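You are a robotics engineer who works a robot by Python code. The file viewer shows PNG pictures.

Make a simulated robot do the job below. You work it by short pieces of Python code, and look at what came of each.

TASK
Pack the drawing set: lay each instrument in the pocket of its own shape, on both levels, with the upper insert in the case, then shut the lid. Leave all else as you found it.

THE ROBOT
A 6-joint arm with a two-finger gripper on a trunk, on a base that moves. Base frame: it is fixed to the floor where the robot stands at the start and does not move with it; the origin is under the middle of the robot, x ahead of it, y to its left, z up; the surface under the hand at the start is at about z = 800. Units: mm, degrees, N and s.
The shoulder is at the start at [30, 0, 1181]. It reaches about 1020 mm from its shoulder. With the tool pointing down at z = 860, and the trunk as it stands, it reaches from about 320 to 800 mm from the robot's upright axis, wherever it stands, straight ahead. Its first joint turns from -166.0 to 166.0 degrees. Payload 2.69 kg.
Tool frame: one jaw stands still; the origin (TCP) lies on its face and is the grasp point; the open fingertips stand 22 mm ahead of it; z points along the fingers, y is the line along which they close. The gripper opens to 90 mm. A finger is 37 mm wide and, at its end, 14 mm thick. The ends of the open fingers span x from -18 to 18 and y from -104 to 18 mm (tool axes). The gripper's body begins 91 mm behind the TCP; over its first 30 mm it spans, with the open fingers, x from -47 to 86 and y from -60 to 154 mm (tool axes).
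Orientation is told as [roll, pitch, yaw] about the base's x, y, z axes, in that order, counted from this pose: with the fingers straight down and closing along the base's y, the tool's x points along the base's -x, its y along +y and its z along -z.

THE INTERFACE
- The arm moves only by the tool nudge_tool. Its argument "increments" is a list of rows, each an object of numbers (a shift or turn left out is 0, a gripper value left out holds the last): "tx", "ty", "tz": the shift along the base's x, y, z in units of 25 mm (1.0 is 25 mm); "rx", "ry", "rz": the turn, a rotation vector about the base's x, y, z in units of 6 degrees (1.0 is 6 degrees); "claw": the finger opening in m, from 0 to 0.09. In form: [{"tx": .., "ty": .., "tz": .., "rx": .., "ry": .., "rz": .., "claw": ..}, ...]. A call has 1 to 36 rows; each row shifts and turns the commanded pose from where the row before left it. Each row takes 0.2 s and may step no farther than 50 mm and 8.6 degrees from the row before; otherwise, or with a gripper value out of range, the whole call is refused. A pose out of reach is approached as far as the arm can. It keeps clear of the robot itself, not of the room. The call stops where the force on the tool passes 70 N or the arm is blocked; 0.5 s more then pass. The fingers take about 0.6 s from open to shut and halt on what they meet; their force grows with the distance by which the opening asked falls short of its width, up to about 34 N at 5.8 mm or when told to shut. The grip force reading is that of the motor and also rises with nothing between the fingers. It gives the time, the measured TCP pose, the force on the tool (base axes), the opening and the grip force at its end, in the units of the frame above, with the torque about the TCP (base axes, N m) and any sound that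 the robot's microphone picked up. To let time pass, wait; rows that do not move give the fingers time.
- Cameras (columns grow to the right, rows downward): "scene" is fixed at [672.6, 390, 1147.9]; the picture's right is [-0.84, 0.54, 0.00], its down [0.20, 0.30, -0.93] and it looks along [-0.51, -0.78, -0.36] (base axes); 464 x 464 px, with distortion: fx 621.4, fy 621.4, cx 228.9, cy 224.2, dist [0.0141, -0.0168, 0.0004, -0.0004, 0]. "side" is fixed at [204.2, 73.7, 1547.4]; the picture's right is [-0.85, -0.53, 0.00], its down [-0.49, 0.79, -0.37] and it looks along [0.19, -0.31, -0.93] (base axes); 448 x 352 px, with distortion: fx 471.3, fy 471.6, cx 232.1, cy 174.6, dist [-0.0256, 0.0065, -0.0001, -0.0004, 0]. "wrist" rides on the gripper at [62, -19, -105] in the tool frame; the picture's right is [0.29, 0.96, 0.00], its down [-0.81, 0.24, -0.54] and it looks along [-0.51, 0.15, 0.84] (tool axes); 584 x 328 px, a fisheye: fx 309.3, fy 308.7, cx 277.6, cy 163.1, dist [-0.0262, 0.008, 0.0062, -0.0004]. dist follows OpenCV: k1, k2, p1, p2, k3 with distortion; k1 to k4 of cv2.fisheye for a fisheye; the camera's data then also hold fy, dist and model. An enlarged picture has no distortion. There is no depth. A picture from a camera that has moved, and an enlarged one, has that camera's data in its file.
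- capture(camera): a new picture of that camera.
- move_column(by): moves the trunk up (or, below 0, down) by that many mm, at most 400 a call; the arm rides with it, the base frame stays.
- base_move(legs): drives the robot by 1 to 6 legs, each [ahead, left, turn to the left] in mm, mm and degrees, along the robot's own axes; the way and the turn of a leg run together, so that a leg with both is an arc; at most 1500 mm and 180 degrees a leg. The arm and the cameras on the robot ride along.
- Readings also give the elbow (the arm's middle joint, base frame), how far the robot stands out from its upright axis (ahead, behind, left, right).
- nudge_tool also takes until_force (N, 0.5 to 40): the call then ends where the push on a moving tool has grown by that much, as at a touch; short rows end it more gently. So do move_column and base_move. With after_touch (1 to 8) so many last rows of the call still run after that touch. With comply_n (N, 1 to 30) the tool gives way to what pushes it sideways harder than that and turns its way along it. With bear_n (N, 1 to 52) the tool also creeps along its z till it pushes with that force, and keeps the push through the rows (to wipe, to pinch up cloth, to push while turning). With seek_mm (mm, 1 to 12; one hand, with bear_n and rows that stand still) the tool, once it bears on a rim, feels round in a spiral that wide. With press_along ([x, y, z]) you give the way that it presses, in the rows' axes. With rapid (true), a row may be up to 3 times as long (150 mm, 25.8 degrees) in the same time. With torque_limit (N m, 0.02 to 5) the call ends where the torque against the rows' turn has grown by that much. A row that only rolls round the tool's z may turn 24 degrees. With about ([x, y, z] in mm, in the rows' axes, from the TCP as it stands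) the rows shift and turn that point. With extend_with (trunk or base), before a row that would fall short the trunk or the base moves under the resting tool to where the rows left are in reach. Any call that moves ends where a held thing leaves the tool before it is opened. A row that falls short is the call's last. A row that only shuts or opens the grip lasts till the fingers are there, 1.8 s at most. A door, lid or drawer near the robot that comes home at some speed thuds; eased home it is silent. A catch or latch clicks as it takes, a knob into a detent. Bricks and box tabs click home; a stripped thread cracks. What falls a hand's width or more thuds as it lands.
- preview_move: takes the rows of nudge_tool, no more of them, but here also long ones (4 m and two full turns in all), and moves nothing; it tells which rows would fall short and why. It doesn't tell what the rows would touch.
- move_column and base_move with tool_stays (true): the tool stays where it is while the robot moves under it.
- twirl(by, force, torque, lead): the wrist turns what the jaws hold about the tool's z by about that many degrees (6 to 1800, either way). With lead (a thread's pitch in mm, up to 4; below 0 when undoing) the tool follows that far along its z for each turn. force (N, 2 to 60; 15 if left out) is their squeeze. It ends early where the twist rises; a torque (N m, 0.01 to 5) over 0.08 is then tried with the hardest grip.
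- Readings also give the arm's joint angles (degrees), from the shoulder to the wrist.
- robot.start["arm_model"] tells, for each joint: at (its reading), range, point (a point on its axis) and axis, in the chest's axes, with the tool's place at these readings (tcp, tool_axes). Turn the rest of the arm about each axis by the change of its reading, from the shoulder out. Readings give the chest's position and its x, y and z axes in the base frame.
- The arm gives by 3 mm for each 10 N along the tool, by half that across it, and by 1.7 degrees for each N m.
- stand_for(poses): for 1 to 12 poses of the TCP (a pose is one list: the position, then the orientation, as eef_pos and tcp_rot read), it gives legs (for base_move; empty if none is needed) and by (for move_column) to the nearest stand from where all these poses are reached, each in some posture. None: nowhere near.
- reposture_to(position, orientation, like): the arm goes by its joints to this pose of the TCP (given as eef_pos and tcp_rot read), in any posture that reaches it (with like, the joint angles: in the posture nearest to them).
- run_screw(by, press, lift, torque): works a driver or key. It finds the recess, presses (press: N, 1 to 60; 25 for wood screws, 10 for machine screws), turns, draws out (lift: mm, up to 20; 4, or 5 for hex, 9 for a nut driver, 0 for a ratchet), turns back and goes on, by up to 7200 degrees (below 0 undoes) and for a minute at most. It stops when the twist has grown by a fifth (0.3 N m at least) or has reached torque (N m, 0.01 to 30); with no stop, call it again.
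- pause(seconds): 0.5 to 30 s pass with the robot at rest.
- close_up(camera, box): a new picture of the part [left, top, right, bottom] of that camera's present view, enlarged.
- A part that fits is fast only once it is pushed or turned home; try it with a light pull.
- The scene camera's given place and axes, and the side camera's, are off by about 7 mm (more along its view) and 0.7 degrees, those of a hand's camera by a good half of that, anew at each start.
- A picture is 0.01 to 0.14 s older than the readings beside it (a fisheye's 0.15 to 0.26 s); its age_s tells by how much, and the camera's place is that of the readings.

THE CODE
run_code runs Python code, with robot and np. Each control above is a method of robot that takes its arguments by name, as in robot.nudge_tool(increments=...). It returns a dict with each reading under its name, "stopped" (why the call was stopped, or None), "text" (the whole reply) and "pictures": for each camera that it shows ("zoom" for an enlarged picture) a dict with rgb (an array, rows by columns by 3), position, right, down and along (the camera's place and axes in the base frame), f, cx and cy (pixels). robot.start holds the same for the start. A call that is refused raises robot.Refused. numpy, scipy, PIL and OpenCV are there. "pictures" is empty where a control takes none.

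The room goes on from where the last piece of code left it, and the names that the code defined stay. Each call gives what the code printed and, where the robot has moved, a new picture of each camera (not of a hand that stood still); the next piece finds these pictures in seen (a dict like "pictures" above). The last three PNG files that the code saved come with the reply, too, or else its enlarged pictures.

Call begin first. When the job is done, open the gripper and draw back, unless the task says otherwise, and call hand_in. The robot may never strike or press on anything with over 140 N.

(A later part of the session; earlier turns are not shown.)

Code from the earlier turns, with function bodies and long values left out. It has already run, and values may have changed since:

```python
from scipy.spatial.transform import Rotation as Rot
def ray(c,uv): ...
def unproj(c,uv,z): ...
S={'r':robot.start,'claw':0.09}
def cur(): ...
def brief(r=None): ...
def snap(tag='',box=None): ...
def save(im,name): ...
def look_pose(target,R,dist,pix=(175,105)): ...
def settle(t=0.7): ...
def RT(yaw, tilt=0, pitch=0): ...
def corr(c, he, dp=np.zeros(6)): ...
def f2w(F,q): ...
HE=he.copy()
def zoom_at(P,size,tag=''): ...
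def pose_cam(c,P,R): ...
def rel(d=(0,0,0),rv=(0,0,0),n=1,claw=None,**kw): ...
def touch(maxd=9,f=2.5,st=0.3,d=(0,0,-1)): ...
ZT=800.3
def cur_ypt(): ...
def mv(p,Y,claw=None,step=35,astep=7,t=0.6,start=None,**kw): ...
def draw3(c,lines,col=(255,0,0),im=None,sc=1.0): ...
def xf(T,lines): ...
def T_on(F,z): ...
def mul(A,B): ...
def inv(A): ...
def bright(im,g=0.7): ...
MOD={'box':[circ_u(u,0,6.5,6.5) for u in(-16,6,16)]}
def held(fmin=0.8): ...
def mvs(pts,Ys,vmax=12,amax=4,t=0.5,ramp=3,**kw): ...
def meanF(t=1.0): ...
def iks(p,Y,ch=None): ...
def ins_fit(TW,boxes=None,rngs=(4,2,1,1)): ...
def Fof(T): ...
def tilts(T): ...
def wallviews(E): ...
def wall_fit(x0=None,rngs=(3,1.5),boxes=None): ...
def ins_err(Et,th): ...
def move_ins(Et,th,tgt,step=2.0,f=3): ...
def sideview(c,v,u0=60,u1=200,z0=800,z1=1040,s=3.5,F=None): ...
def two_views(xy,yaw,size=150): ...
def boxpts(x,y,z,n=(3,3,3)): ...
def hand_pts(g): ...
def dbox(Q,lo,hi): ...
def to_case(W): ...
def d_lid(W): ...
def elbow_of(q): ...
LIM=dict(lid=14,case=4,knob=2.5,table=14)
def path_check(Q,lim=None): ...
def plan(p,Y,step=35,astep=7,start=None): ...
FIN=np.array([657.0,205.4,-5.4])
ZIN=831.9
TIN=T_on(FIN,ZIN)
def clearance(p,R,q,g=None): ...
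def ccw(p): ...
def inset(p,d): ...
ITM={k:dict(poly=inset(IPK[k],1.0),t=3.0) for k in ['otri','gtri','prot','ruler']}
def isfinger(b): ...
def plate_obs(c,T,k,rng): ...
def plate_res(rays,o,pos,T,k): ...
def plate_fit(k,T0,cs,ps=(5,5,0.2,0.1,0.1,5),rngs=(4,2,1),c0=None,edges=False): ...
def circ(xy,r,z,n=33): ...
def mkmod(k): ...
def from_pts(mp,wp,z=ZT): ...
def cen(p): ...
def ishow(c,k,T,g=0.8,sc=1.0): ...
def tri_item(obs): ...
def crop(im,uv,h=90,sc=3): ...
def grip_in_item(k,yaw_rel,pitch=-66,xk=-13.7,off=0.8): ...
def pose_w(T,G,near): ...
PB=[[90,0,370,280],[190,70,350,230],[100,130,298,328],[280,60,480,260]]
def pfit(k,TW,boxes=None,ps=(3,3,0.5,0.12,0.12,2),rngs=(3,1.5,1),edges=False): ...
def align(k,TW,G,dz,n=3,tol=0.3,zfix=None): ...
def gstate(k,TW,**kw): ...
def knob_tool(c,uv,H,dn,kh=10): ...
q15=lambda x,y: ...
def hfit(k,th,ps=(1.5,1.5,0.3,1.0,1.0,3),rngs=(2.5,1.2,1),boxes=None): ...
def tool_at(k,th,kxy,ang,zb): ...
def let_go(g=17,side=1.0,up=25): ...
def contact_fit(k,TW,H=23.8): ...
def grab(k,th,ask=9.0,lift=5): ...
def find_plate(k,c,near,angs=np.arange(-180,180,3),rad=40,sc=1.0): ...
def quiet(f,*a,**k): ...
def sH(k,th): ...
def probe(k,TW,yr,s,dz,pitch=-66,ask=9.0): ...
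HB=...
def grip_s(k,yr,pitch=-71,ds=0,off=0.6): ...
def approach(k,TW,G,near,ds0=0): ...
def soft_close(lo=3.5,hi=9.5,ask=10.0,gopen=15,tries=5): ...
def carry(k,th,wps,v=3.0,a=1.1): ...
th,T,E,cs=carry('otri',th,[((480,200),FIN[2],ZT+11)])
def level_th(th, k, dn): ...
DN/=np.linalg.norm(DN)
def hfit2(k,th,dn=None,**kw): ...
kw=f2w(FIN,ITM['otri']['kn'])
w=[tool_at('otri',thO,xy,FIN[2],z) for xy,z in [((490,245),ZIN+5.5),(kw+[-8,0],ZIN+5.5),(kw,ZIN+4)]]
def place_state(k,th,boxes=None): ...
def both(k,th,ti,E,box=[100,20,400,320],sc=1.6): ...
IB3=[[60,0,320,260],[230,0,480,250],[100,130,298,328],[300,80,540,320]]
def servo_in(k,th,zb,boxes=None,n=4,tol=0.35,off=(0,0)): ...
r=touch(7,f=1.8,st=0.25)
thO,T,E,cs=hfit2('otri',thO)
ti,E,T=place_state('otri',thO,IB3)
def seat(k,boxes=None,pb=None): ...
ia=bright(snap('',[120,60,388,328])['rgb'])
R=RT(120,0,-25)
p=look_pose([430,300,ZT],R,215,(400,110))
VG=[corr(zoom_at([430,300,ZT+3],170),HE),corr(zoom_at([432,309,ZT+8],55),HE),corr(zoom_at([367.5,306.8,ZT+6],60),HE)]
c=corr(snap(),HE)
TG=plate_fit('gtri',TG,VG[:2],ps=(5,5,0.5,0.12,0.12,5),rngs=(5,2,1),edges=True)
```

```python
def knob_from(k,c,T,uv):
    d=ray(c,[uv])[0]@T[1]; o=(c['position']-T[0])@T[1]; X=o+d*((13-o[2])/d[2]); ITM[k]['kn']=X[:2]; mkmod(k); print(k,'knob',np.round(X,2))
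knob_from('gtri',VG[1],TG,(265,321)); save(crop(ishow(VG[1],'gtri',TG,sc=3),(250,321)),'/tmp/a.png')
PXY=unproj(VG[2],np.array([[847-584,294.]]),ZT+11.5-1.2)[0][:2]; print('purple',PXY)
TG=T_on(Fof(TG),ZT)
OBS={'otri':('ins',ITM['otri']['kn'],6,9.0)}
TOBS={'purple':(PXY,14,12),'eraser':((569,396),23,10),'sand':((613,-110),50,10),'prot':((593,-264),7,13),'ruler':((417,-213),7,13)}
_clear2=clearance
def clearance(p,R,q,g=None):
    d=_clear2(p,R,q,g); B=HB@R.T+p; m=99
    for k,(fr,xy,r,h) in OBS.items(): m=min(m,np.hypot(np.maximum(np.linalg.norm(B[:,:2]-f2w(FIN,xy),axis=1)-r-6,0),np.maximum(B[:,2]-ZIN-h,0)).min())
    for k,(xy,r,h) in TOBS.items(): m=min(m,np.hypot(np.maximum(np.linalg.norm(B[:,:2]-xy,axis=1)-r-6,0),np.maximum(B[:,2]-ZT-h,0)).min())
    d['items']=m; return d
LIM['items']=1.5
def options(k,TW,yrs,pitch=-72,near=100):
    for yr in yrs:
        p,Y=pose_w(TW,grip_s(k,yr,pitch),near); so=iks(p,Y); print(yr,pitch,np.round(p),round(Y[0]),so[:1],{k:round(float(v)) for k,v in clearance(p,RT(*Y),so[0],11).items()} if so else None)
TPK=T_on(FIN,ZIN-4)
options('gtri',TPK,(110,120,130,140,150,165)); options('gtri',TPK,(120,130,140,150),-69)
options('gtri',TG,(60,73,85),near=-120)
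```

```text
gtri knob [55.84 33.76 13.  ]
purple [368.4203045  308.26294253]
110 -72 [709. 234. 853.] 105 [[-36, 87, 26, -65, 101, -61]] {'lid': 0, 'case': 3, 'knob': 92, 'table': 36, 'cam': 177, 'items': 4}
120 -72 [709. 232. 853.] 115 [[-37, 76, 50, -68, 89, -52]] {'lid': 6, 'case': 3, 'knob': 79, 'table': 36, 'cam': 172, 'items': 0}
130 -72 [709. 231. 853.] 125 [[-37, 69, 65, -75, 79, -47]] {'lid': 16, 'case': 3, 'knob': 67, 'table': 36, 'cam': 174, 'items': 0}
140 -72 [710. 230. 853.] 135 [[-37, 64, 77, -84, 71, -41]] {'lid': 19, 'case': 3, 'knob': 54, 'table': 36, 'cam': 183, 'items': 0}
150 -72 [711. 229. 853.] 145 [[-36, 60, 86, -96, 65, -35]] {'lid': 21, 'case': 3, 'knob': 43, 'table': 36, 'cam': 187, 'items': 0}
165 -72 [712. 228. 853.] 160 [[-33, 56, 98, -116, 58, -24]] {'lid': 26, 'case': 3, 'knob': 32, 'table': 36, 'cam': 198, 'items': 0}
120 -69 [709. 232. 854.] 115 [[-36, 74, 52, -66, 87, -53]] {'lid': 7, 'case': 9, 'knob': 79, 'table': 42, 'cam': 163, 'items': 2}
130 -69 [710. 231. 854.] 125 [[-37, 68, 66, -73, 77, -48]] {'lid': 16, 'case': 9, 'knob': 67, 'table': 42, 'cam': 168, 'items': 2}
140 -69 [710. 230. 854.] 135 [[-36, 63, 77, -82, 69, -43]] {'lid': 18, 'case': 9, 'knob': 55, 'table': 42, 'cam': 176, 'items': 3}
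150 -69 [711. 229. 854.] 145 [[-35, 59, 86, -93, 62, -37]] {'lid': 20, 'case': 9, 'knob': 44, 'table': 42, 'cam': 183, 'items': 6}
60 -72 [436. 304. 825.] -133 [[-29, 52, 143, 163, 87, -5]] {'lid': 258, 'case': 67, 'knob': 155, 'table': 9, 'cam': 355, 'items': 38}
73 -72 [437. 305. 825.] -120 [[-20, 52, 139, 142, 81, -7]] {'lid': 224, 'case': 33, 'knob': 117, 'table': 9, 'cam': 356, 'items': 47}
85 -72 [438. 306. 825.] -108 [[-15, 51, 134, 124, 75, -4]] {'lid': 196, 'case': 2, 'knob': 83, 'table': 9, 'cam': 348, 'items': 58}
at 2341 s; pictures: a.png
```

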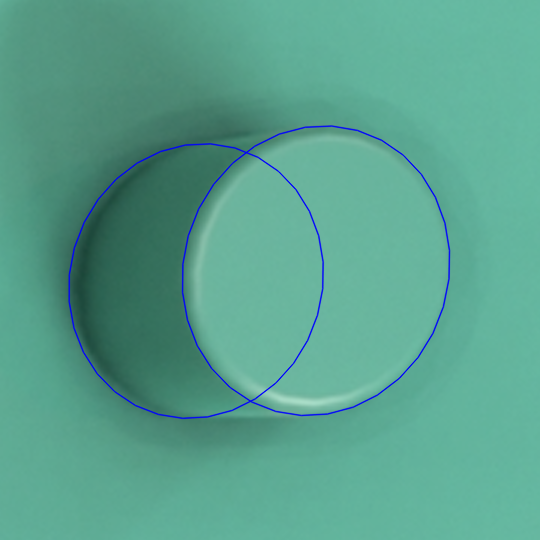

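```python
GG=grip_s('gtri',73,-72); p,Y=pose_w(TG,GG,-120)
mv([440,300,940],[60,0,-25]); mv([430,290,940],[-40,0,-40]); mv([p[0],p[1],880],Y)
th,T,E,cs=approach('gtri',TG,GG,-120); save(np.hstack([ishow(cs[0],'gtri',T),ishow(cs[1],'gtri',T)]),'/tmp/a.png')
```

```text
True
('[-0.17, 0.19, 2.31]', [0.06, -0.02, -0.03])
plate [-0.86  0.04 -0.1   0.01  0.01  0.02] sd [0.06 0.12 0.14 0.12 0.11 0.1 ] n [24, 0, 34, 75] res 0.07
  H 22.18 s behind corner 14.19 knob y -6.18 down in tool [-0.951  0.     0.308] z 798.3 tilts [-0.01  0.01] gap 17.0 0.0
at 2362 s; pictures: scene, wrist, side, a.png
```

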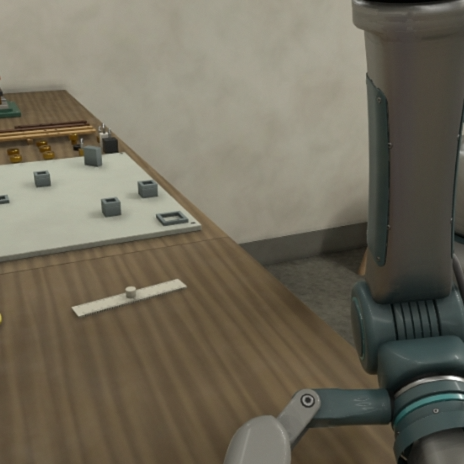

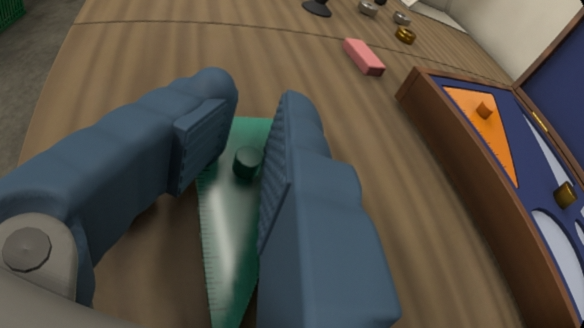

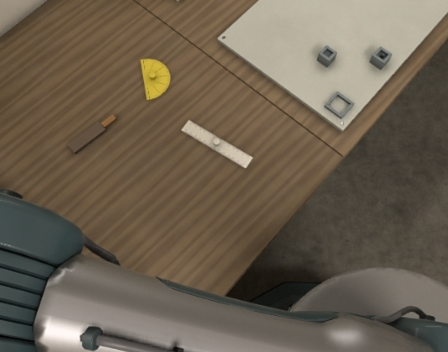

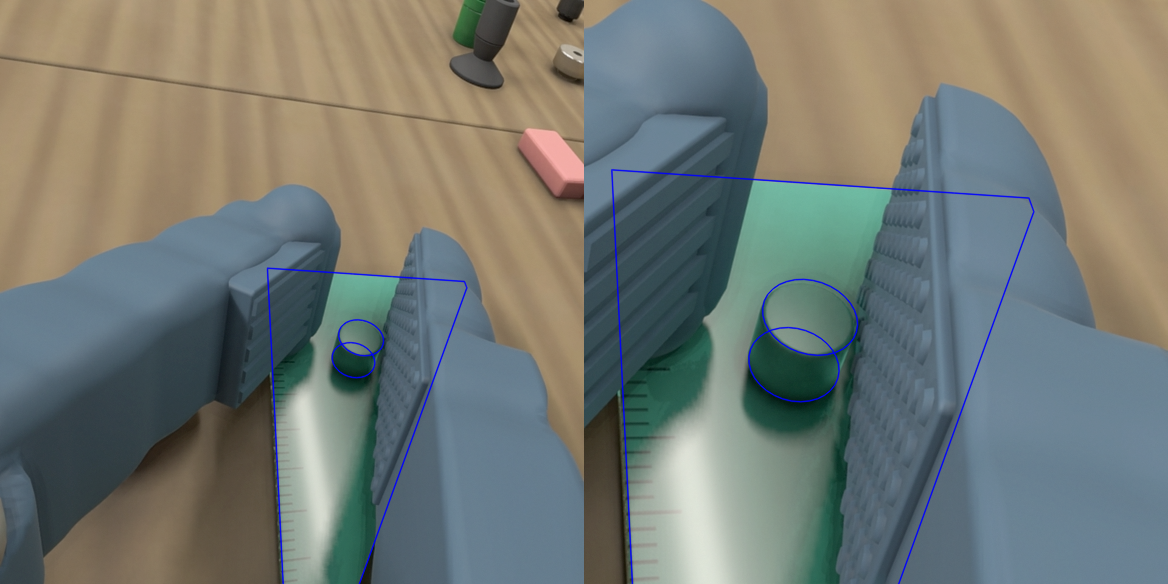

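```python
soft_close(); r=rel((0,0,4.5),n=4); S['stop']=r['stopped']; settle(); held()
th,T,E,cs=hfit2('gtri',th,dn=-th[1][:,2],rngs=(3,1.5,1)); DNg=-th[1][:,2]; a0=Fof(T)[2]; print(a0)
w=[tool_at('gtri',th,xy,an,ZT+5) for xy,an in [((425,150),a0),((420,40),a0+15),((415,-40),a0+55),((415,-85),a0+90),((415,-85),a0+113)]]
mvs([x[0] for x in w],[x[1] for x in w],vmax=3.2,amax=1.2); held(); brief()
th,T,E,cs=hfit2('gtri',th,dn=DNg); ia=ishow(cs[0],'gtri',T)
r=touch(9,f=1.6,st=0.3); print(r['stopped']); settle(); th,T,E,cs=hfit2('gtri',th,dn=DNg)
let_go(); TG,E,cs=pfit('gtri',T_on(Fof(T),ZT)); TG=T_on(Fof(TG),ZT); print(Fof(TG)); save(np.hstack([ia,ishow(cs[0],'gtri',TG)]),'/tmp/a.png')
```

```text
ask 10.0 gap 10.6 f 14.9
  ask 11.0 gap 11.3 f 2.1
  ask 10.47 gap 11.4 f 1.6
  ask 9.89 gap 10.6 f 6.4
plate [-0.65  0.5  -0.1   0.02 -0.01  1.03] sd [0.09 0.11 0.11 0.08 0.08 0.1 ] n [15, 0, 22, 44] res 0.09
  H 22.28 s behind corner 14.48 knob y -5.41 down in tool [-0.952  0.     0.307] z 802.92 tilts [0.18 0.26] gap 10.6 5.7
167.5630361334851
t 2410.1 pos [416.8, -79.6, 833.8] rot [-0.6, 72.2, -8.1] F [-0.7, 0.5, 0.4] T [0.0, 0.0, 0.01] gap 10.6 gf 6.0 stop None
plate [ 0.51  0.05  0.01 -0.   -0.   -1.48] sd [0.05 0.11 0.12 0.08 0.08 0.09] n [24, 0, 20, 53] res 0.03
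  H 22.27 s behind corner 14.68 knob y -5.88 down in tool [-0.952  0.     0.307] z 808.29 tilts [ 0.15 -0.12] gap 10.6 6.0
None
plate [ 0.05  0.39  0.26 -0.04  0.02  0.08] sd [0.05 0.1  0.11 0.08 0.08 0.08] n [23, 0, 20, 55] res 0.05
  H 22.01 s behind corner 15.07 knob y -5.82 down in tool [-0.951  0.001  0.308] z 800.31 tilts [ 0.06 -0.1 ] gap 10.6 5.4
t 2418.1 pos [416.3, -79.6, 826.3] rot [-0.5, 72.2, -8.0] F [0.7, 0.7, -0.5] T [0.03, 0.02, -0.04] gap 16.6 gf 0.0 stop None
plate [-0.25 -0.72 -0.73  0.03 -0.02 -0.1 ] sd [0.04 0.1  0.15 0.12 0.12 0.07] n [49, 0, 52, 120] res 0.05
[372.98539332 -35.34130154 -81.2801761 ]
at 2422 s; pictures: scene, wrist, side, a.png
```

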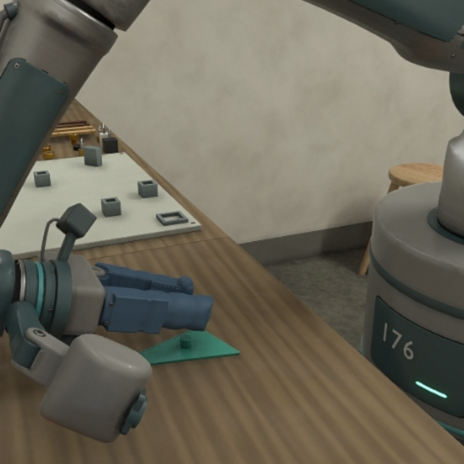

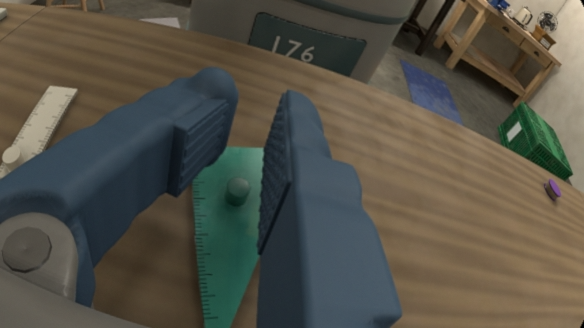

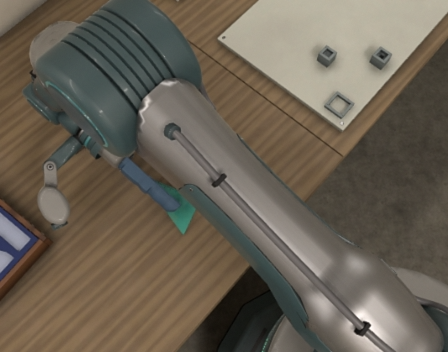

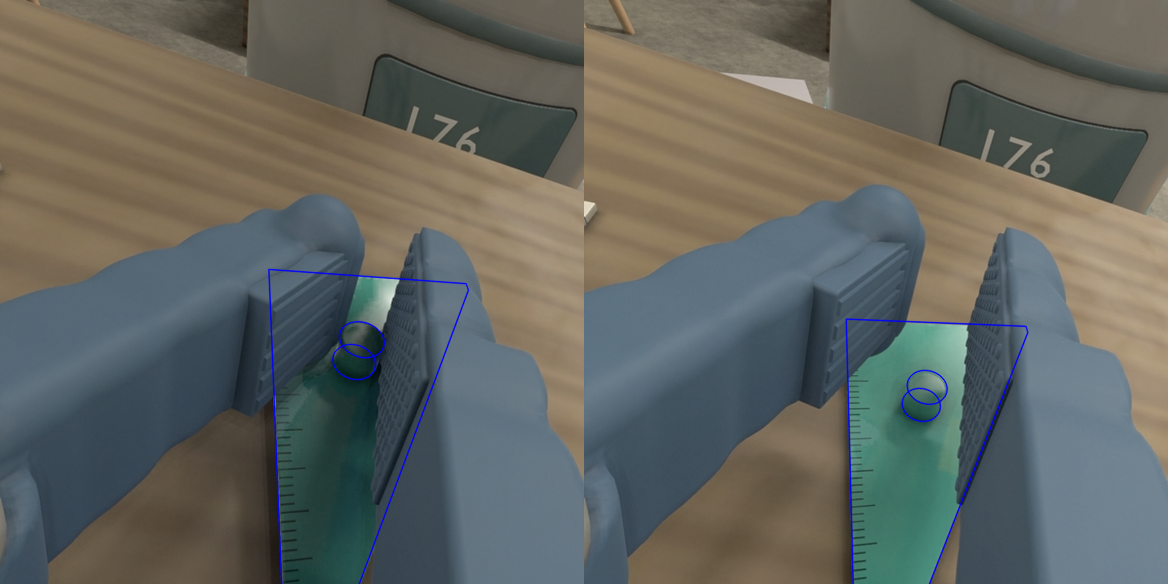

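```python
GG=grip_s('gtri',148,-70); options('gtri',TPK,(148,),-70); p,Y=pose_w(TG,GG,60); print(p,Y)
mv([*cur()[0][:2],870],cur_ypt(),t=0); mv([p[0],p[1],870],Y)
th,T,E,cs=approach('gtri',TG,GG,60); ia=ishow(cs[0],'gtri',T); DNg=-th[1][:,2]
s,H,y=sH('gtri',th); assert abs(s-13.6)<1.1 and -8<y<-5,(s,y)
soft_close(lo=3,hi=9); r=rel((0,0,4.5),n=4); S['stop']=r['stopped']; settle(); held()
thG,T,E,cs=hfit2('gtri',th,dn=DNg,rngs=(3,1.5,1)); a0=Fof(T)[2]; ib=ishow(cs[0],'gtri',T); save(np.hstack([ia,ib]),'/tmp/a.png')
w=[tool_at('gtri',thG,xy,an,z) for xy,an,z in [((425,20),a0+15,ZT+4),((470,130),a0+50,ZT+5),((515,190),FIN[2],ZT+9)]]
mvs([x[0] for x in w],[x[1] for x in w],vmax=3.2,amax=1.2); held(); brief()
thG,T,E,cs=hfit2('gtri',thG,dn=DNg); ic=ishow(cs[0],'gtri',T); save(np.hstack([ia,ib,ic]),'/tmp/a.png')
```

```text
148 -70 [711. 229. 854.] 143 [[-36, 60, 85, -92, 64, -38]] {'lid': 20, 'case': 7, 'knob': 46, 'table': 40, 'cam': 184, 'items': 4}
[409.23300983 -81.69644622 825.90201877] [ 6.67198239e+01 -6.36110936e-15 -7.00000000e+01]
True
('[-0.08, 0.01, 0.44]', [-0.02, 0.01, 0.0])
plate [-0.51 -0.32  0.    0.    0.   -0.11] sd [0.24 0.17 0.3  0.12 0.12 0.19] n [47, 0, 0, 43] res 0.04
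  H 22.6 s behind corner 13.9 knob y -6.09 down in tool [-0.941  0.004  0.339] z 800.03 tilts [-0.  0.] gap 16.6 0.0
  ask 10.0 gap 11.5 f 4.4
plate [ 0.15  1.92  0.01 -0.   -0.01  0.66] sd [0.16 0.19 0.15 0.08 0.08 0.35] n [25, 0, 0, 23] res 0.02
  H 22.59 s behind corner 14.78 knob y -7.8 down in tool [-0.941  0.004  0.339] z 804.78 tilts [ 0.04 -0.07] gap 11.5 4.7
t 2460.0 pos [511.3, 182.9, 833.6] rot [0.5, 70.0, 142.8] F [-0.3, -0.4, 0.2] T [0.0, -0.03, -0.01] gap 11.5 gf 4.4 stop None
plate [ 0.15 -2.9  -0.    0.    0.01  2.5 ] sd [0.14 0.21 0.15 0.08 0.08 0.23] n [51, 0, 0, 22] res 0.08
  H 22.59 s behind corner 13.1 knob y -5.43 down in tool [-0.941  0.004  0.339] z 808.22 tilts [-0.35 -0.17] gap 11.5 4.4
at 2460 s; pictures: scene, wrist, side, a.png
```

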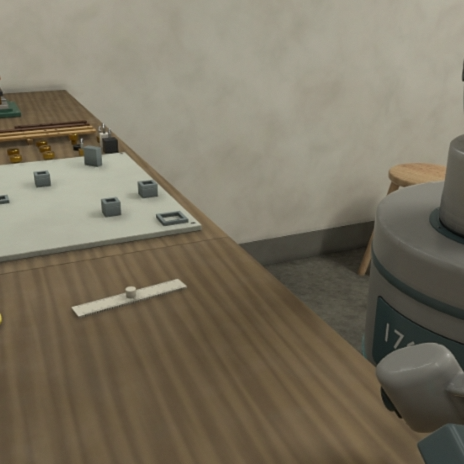

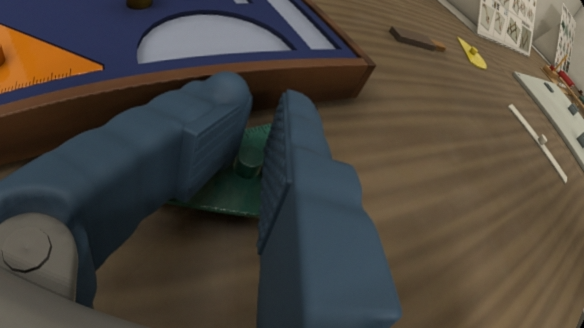

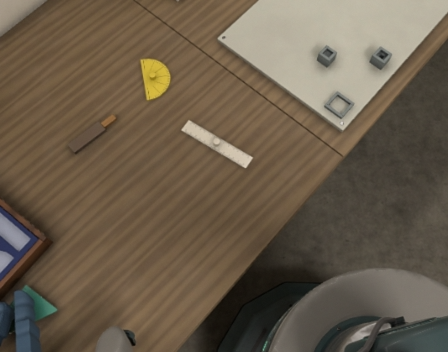

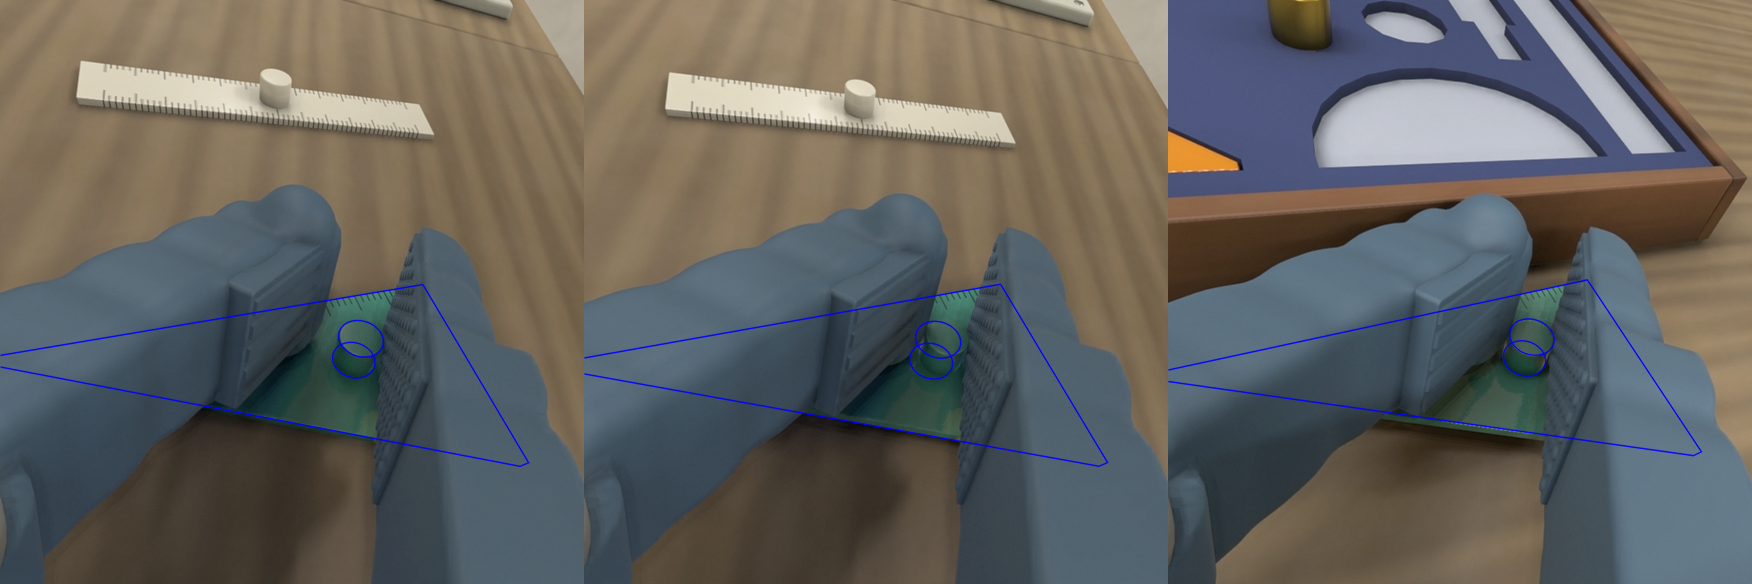

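```python
def mk_th(k,s,yr,H,dn,y=-5.6):
    it=ITM[k]; lam=np.array([dn[2],0,-dn[0]]); lam/=np.linalg.norm(lam); ey=np.cross(lam,dn); ey*=np.sign(ey[1])
    # item axes in the tool: body direction (-lam) lies at angle yr in the item
    Z=-dn; B=-lam; L=np.cross(Z,B); a=np.radians(yr); X=np.cos(a)*B-np.sin(a)*L; R=np.c_[X,np.cross(Z,X),Z]
    kb=np.linalg.solve(np.array([lam,dn,[0,1,0]]),[np.array([-15.4,0,21.3])@lam-s,H,y]); return (kb-R@[*it['kn'],it['t']],R)
def yr_of(th):
    dn=-th[1][:,2]; lam=np.array([dn[2],0,-dn[0]]); b=th[1].T@-lam; return np.degrees(np.arctan2(b[1],b[0]))
def hfit3(k,s,yr,H,dn,boxes=None,rngs=(2,1,0.8),y=-5.6,ps=(1.0,2.5,0.15,0.15)):
    cs=[snap('',b) for b in (boxes or PB)]; c0=corr(cs[0],HE); E=(c0['P'],c0['R']); cs=[pose_cam(c,*E) for c in cs]
    for c in cs: c['rgb']=bright(c['rgb'],0.8)
    x=np.zeros(4); PS=np.array(ps); mk=lambda x: mul(E,mk_th(k,s+x[0],yr+x[1],H+x[2],dn,y+x[3]))
    for rng in rngs:
        ob=[(c,plate_obs(c,mk(x),k,rng)) for c in cs]; ob=[(ray(c,o[:,1:]),o,c['position']) for c,o in ob if len(o)]; n=sum(len(o[1]) for o in ob)
        res=lambda x: np.concatenate([plate_res(*o,mk(x),k) for o in ob])/0.15
        for i in range(12):
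            r=res(x); w=1/np.sqrt(1+(r/max(0.7,15/(1+i*i)))**2)/np.sqrt(max(1,n/40))
            J=np.stack([(res(x+1e-3*np.eye(4)[j])-r)/1e-3 for j in range(4)],1)*w[:,None]; Hh=J.T@J+np.diag(1/PS**2); x=x-np.linalg.solve(Hh,J.T@(r*w)+x/PS**2)
    r=res(x)*.15; js=np.concatenate([o[1][:,0] for o in ob]).astype(int)
    print('s,yr,H,y',np.round(x+[s,yr,H,y],2),'sd',np.round(np.sqrt(np.diag(np.linalg.inv(Hh))),2),'n',np.bincount(js).tolist(),'edge res',[round(float(np.median(r[js==j])),2) for j in np.unique(js)],'gap',S['r']['finger_gap'],S['r']['grasp_force'])
    return mk_th(k,s+x[0],yr+x[1],H+x[2],dn,y+x[3]),E,cs
print(yr_of(th),sH('gtri',th)); thG=mk_th('gtri',13.9,yr_of(th),22.6,DNg); print(sH('gtri',thG),yr_of(thG))
kw=f2w(FIN,ITM['gtri']['kn'])
w=[tool_at('gtri',thG,xy,FIN[2],z) for xy,z in [((520,225),ZIN+6),((560,240),ZIN+20),(kw+[-3,0],ZIN+20),(kw,ZIN+6)]]
mvs([x[0] for x in w],[x[1] for x in w],vmax=3.2,amax=1.1); held(); brief()
thG,E,cs=hfit3('gtri',13.9,yr_of(thG),22.6,DNg,boxes=[[150,100,290,240],[90,0,370,280],[190,90,300,200]])
ti,E,T=place_state('gtri',thG,IB3); save(both('gtri',thG,ti,E),'/tmp/a.png')
c=pose_cam(snap('',[160,105,280,225]),*E); save(ishow(c,'gtri',mul(E,thG),g=0.55,sc=1.6),'/tmp/b.png')
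```

```text
148.30704190763566 (13.9, 22.6, -6.09)
(13.9, 22.6, -5.6) 148.30704190763566
t 2479.5 pos [713.4, 232.1, 864.2] rot [-1.6, 70.2, 141.8] F [0.3, 0.4, -0.5] T [0.01, 0.01, -0.02] gap 11.5 gf 4.4 stop None
s,yr,H,y [ 13.2  145.31  22.6   -5.59] sd [0.1  0.18 0.14 0.13] n [40, 0, 0, 31] edge res [0.01, -0.01] gap 11.5 4.4
loc2 [-0.55 -0.64 -0.15 -0.04  0.02 -0.2 ] sd [0.08 0.05 0.11 0.03 0.03 0.03] n 760 res 0.14
  ERR uv [2.8  1.61] ang 3.2 bottom 7.4 tilts [0.28 0.21] worst corner 4.76
at 2479 s; pictures: scene, wrist, side, a.png, b.png
```

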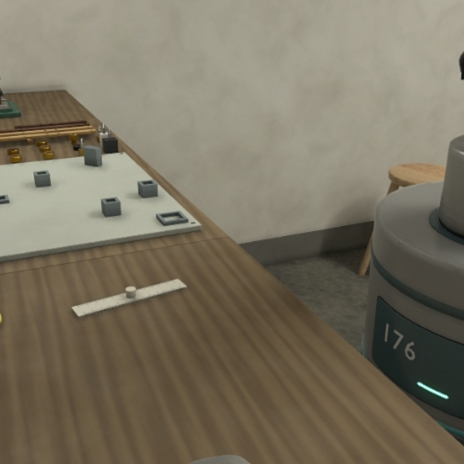

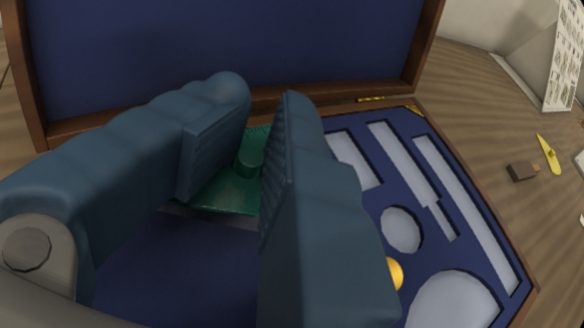

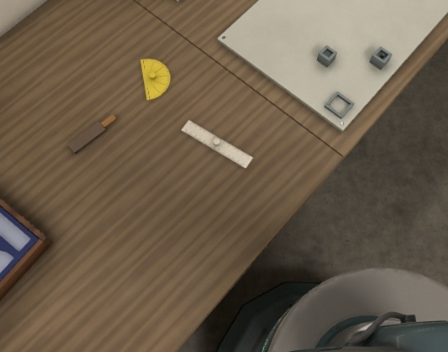

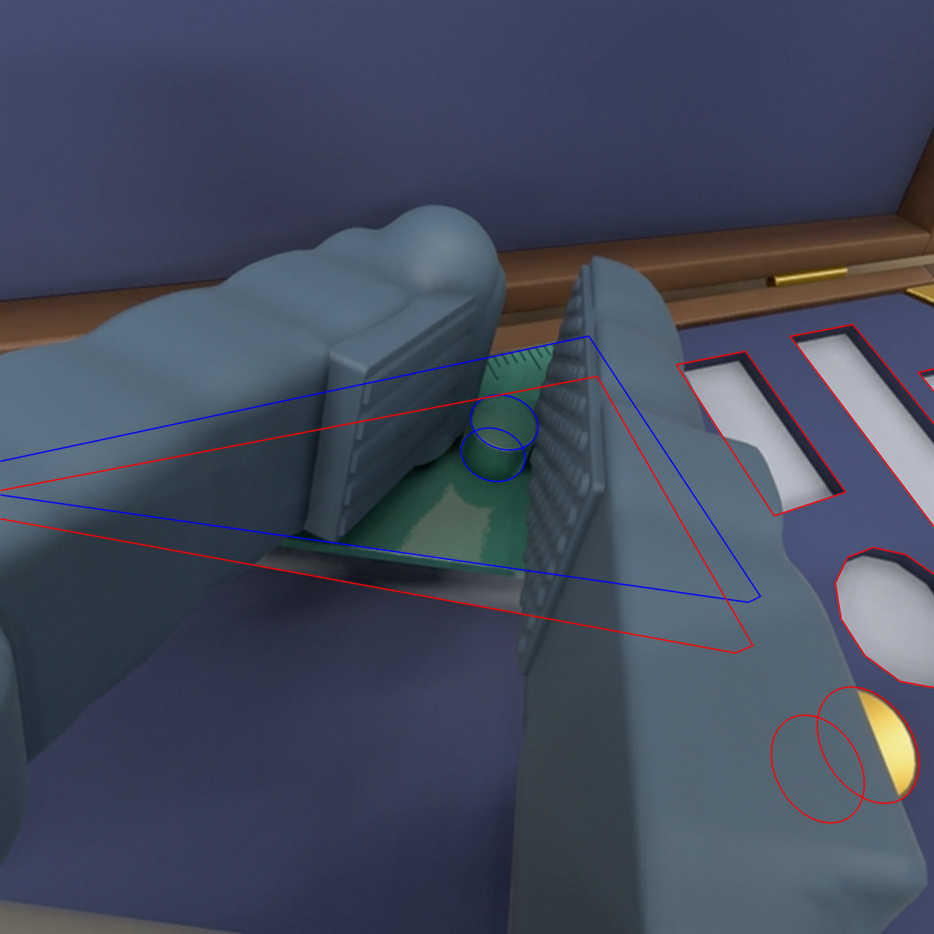

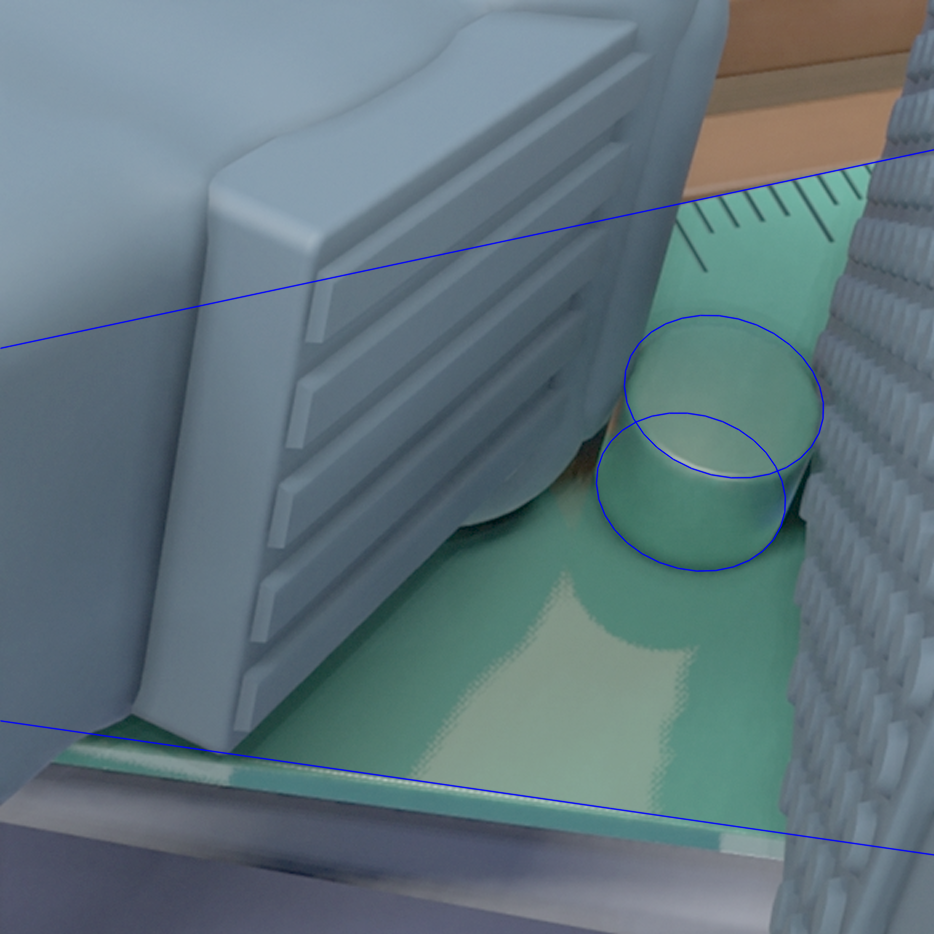

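```python
ti,E,T=servo_in('gtri',thG,4.0,IB3,n=1); 
thG,E,cs=hfit3('gtri',13.2,yr_of(thG),22.6,DNg,boxes=[[150,100,290,240],[160,140,260,240],[190,90,300,200]])
ti,E,T=servo_in('gtri',thG,1.2,IB3)
r=touch(3.2,f=1.6,st=0.25); S['stop']=r['stopped']; print(r['stopped']); settle(); print(meanF()); 
thG,E,cs=hfit3('gtri',13.2,yr_of(thG),22.6,DNg,boxes=[[150,100,290,240],[160,140,260,240],[190,90,300,200]]); ti,E,T=place_state('gtri',thG,IB3); save(both('gtri',thG,ti,E,box=[130,70,350,290]),'/tmp/a.png')
```

```text
err [2.8  1.61 3.4 ] rv [-0.22  0.27 -3.2 ]
  err [-0.05  0.82  0.35] rv [-0.38  0.21  0.3 ]
s,yr,H,y [ 13.22 145.19  22.62  -5.56] sd [0.1  0.16 0.14 0.13] n [35, 0, 0, 22] edge res [-0.01, -0.0] gap 11.5 4.0
  err [-0.08  0.81  3.13] rv [-0.38  0.21  0.17]
  err [ 0.31  0.22 -0.53] rv [-0.37  0.19  0.19]
None
('[0.05, 0.14, -0.24]', [0.03, -0.03, -0.01])
s,yr,H,y [ 13.18 145.18  22.61  -5.58] sd [0.11 0.17 0.14 0.14] n [21, 0, 0, 22] edge res [-0.01, 0.0] gap 11.5 4.5
loc2 [ 0.32 -0.4  -0.18  0.02  0.05 -0.4 ] sd [0.08 0.08 0.09 0.03 0.03 0.04] n 785 res 0.15
  ERR uv [0.54 0.48] ang -0.27 bottom -2.15 tilts [0.19 0.39] worst corner 0.92
at 2488 s; pictures: scene, wrist, side, a.png
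```

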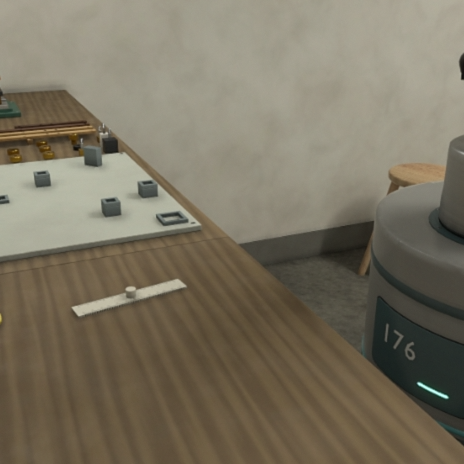

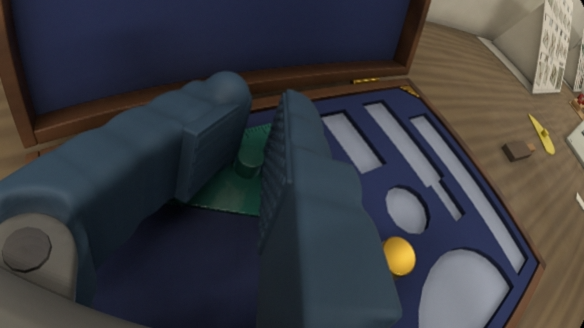

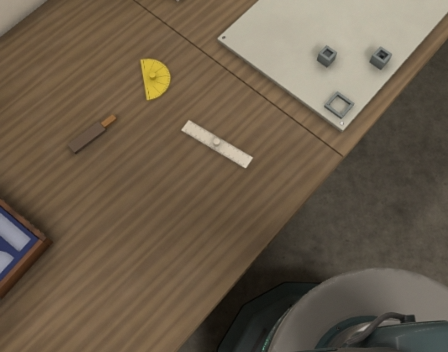

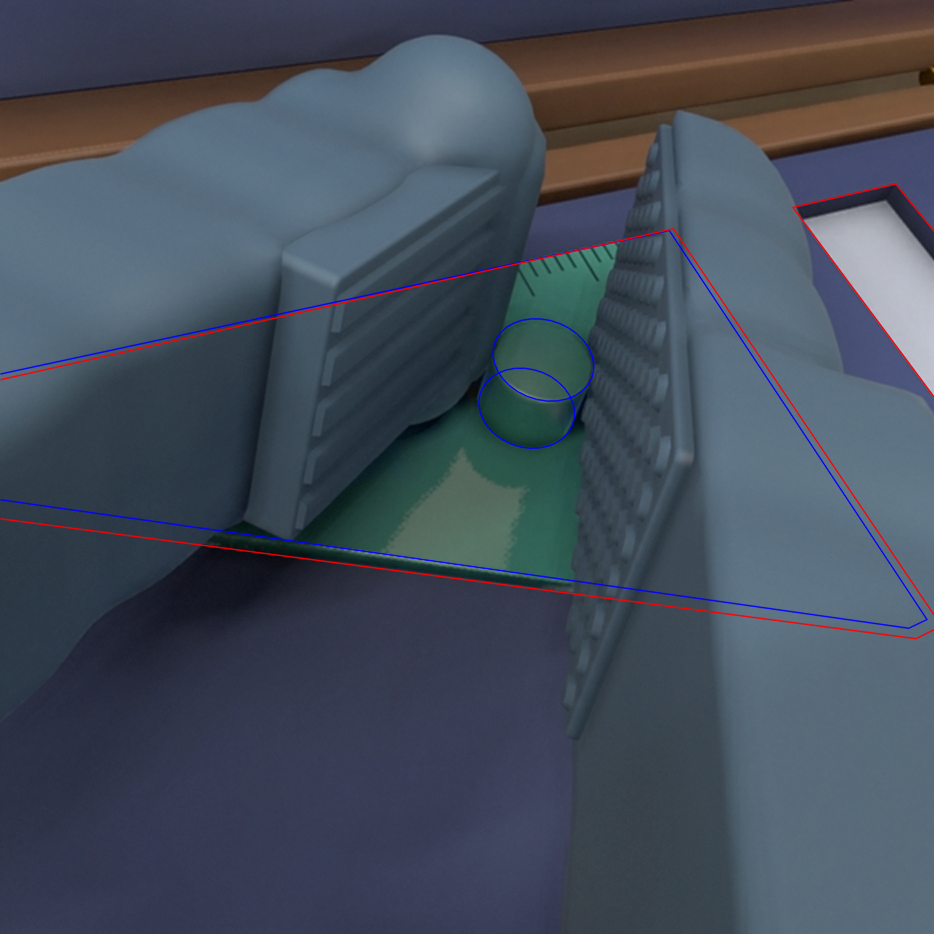

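```python
r=touch(1.3,f=1.6,st=0.25); settle(); let_go(16,0.8,22)
OBS['gtri']=('ins',ITM['gtri']['kn'],6,9.0)
mv([640,250,895],[140,0,-70]); seat('gtri',pb=[[100,0,360,200],[60,0,240,180]]); ia=bright(snap('',[80,0,400,320])['rgb'])
mv([560,100,930],[100,0,-45]); R=RT(40,0,-25); p=look_pose([590,-255,ZT],R,200,(400,110)); print(p); mv([p[0],p[1],920],[40,0,-25]); mv(p+[0,0,max(0,865-p[2])],[40,0,-25])
VP=[corr(zoom_at([590,-255,ZT+3],130),HE),corr(zoom_at([593,-264,ZT+8],55),HE)]
c=corr(snap(),HE); TP=find_plate('prot',c,[592,-260],rad=25); TP=plate_fit('prot',TP,VP,ps=(5,5,0.8,0.12,0.12,5),rngs=(5,2,1),edges=True); print(Fof(TP),TP[0][2])
save(np.hstack([ia,ishow(VP[0],'prot',TP),ishow(VP[1],'prot',TP)]),'/tmp/a.png')
```

```text
t 2491.3 pos [710.4, 230.7, 853.7] rot [-1.5, 70.3, 138.2] F [0.6, 0.7, -0.6] T [-0.01, 0.0, 0.01] gap 15.9 gf 0.0 stop None
plate [ 4.65 -3.2  -6.27 -0.3   0.42 -0.35] sd [0.22 0.24 0.24 0.26 0.64 0.43] n [20, 0, 33, 3, 2] res 0.04
gtri shift [ 4.6  -3.24] ang -0.35 corner bottoms [-10.86  -9.78]
[ 672.55978599 -283.59718659  852.91829853]
found [3265.  -135.   590.5 -266.5] of 3618
plate [ 0.1  -0.66 -1.26  0.    0.04 -1.44] sd [0.03 0.07 0.14 0.1  0.1  0.06] n [16, 16, 13, 12, 13, 13, 13, 13, 12, 9, 7, 8, 2, 123, 4] res 0.02
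   edge offsets [0.01, 0.01, 0.0, -0.0, -0.02, -0.04, -0.03, -0.03, -0.0, 0.04, 0.03, -0.03, -0.1, -0.0, 0.0]
[ 575.14601574 -332.55256412 -136.44398278] 799.0056673039888
at 2505 s; pictures: scene, wrist, side, a.png
```

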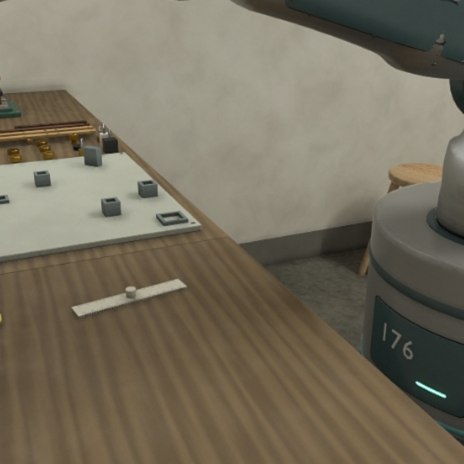

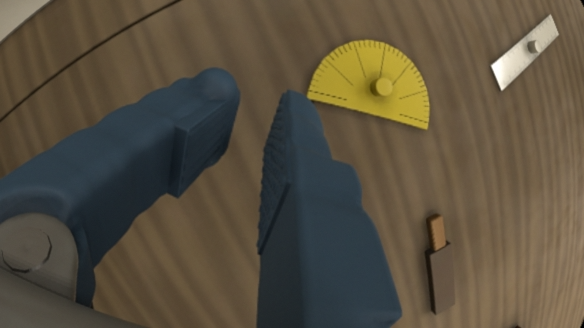

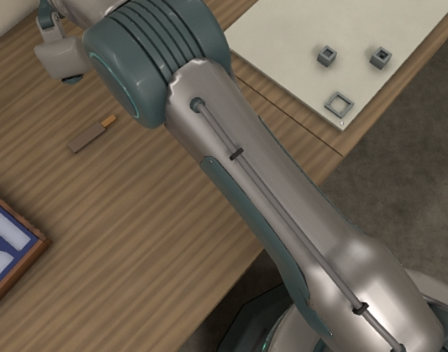

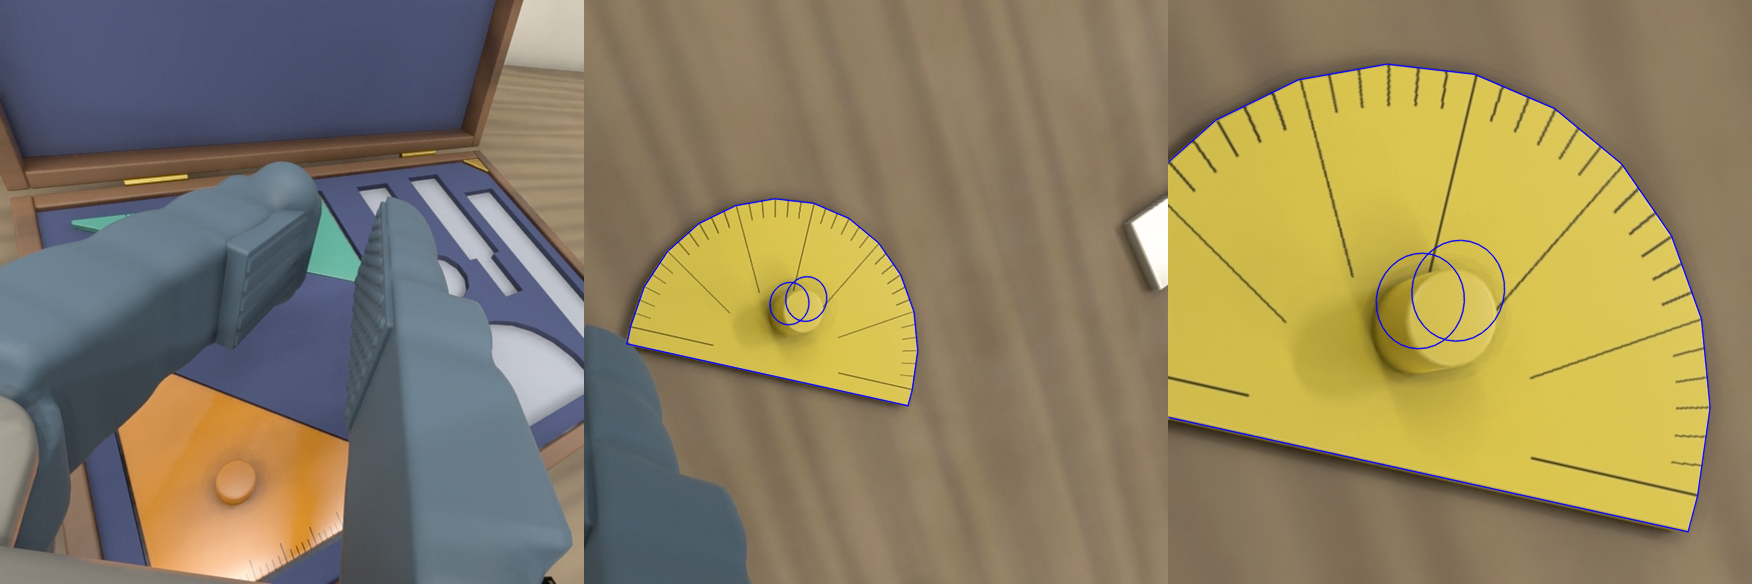

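```python
knob_from('prot',VP[1],TP,(284,319)); TP=T_on(Fof(TP),ZT); TOBS.pop('prot')
print('place'); options('prot',TPK,(110,130,150,160,170,-150,-130,-110,-90))
print('pick'); options('prot',TP,(110,130,150,160,170,-150,-130,-110,-90,30,60),near=0)
```

```text
prot knob [-59.98 -38.07  13.  ]
place
110 -72 [587. 173. 853.] 105 [[-38, 63, 81, -61, 89, -33]] {'lid': 112, 'case': 3, 'knob': 65, 'table': 36, 'cam': 211, 'items': 0}
130 -72 [587. 171. 853.] 125 [[-40, 56, 98, -77, 76, -26]] {'lid': 129, 'case': 3, 'knob': 84, 'table': 36, 'cam': 233, 'items': 26}
150 -72 [589. 169. 853.] 145 [[-39, 51, 114, -100, 69, -16]] {'lid': 133, 'case': 24, 'knob': 105, 'table': 36, 'cam': 258, 'items': 66}
160 -72 [589. 168. 853.] 155 [[-37, 49, 120, -114, 68, -10]] {'lid': 136, 'case': 40, 'knob': 115, 'table': 36, 'cam': 271, 'items': 83}
170 -72 [590. 167. 853.] 165 [[-34, 48, 126, -129, 68, -5]] {'lid': 139, 'case': 54, 'knob': 123, 'table': 36, 'cam': 280, 'items': 97}
-150 -72 [595. 166. 853.] 205 [] None
-130 -72 [597. 167. 853.] 225 [[-1, 48, 126, 135, 68, 4]] {'lid': 119, 'case': 4, 'knob': 139, 'table': 36, 'cam': 332, 'items': 50}
-110 -72 [599. 169. 853.] 245 [[4, 51, 115, -74, -67, -166]] {'lid': 59, 'case': 3, 'knob': 133, 'table': 36, 'cam': 343, 'items': 62}
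-90 -72 [600. 171. 853.] 265 [[6, 56, 100, -98, -74, -154]] {'lid': 0, 'case': 4, 'knob': 122, 'table': 36, 'cam': 341, 'items': 76}
pick
110 -72 [ 597. -258.  825.] -26 [] None
130 -72 [ 595. -257.  825.] -6 [] None
150 -72 [ 592. -257.  825.] 14 [] None
160 -72 [ 591. -257.  825.] 24 [] None
170 -72 [ 590. -257.  825.] 34 [] None
-150 -72 [ 587. -260.  825.] 74 [[4, 65, 83, -70, 81, -32]] {'lid': 135, 'case': 134, 'knob': 260, 'table': 9, 'cam': 433, 'items': 0}
-130 -72 [ 586. -262.  825.] 94 [[4, 58, 100, -90, 71, -23]] {'lid': 168, 'case': 135, 'knob': 263, 'table': 9, 'cam': 442, 'items': 0}
-110 -72 [ 586. -265.  825.] 114 [[7, 54, 114, -117, 66, -11]] {'lid': 218, 'case': 155, 'knob': 292, 'table': 9, 'cam': 469, 'items': 0}
-90 -72 [ 586. -267.  825.] 134 [[15, 52, 124, -147, 69, -2]] {'lid': 273, 'case': 196, 'knob': 337, 'table': 9, 'cam': 518, 'items': 12}
30 -72 [ 598. -267.  825.] -106 [[44, 74, 60, 58, 96, 40]] {'lid': 328, 'case': 398, 'knob': 524, 'table': 9, 'cam': 705, 'items': 99}
60 -72 [ 599. -264.  825.] -76 [] None
at 2505 s; pictures: none, as the robot has not moved
```

```python
options('prot',TPK,(-130,),-69); options('prot',TP,(-130,),-69,near=90)
GP=grip_s('prot',-130,-69); p,Y=pose_w(TP,GP,90)
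mv([620,-260,905],[80,0,-40]); mv([p[0],p[1],875],Y)
th,T,E,cs=approach('prot',TP,GP,90); DNp=-th[1][:,2]; save(np.hstack([ishow(cs[0],'prot',T),ishow(cs[1],'prot',T)]),'/tmp/a.png')
```

```text
-130 -69 [598. 168. 854.] 225 [[-2, 46, 126, 135, 64, 5]] {'lid': 116, 'case': 10, 'knob': 138, 'table': 42, 'cam': 324, 'items': 56}
-130 -69 [ 586. -263.  826.] 94 [[4, 57, 101, -89, 68, -24]] {'lid': 172, 'case': 141, 'knob': 267, 'table': 15, 'cam': 444, 'items': 5}
True
('[0.2, 0.26, 2.09]', [-0.06, -0.02, -0.04])
plate [ 0.15  0.87 -0.22  0.    0.07 -0.11] sd [0.12 0.3  0.25 0.12 0.11 0.21] n [0, 0, 0, 0, 0, 0, 0, 6, 14, 5, 0, 0, 0, 50] res 0.06
  H 23.07 s behind corner 12.07 knob y -6.36 down in tool [-0.934  0.005  0.357] z 798.77 tilts [-0.07  0.  ] gap 15.9 0.1
at 2520 s; pictures: scene, wrist, side, a.png
```

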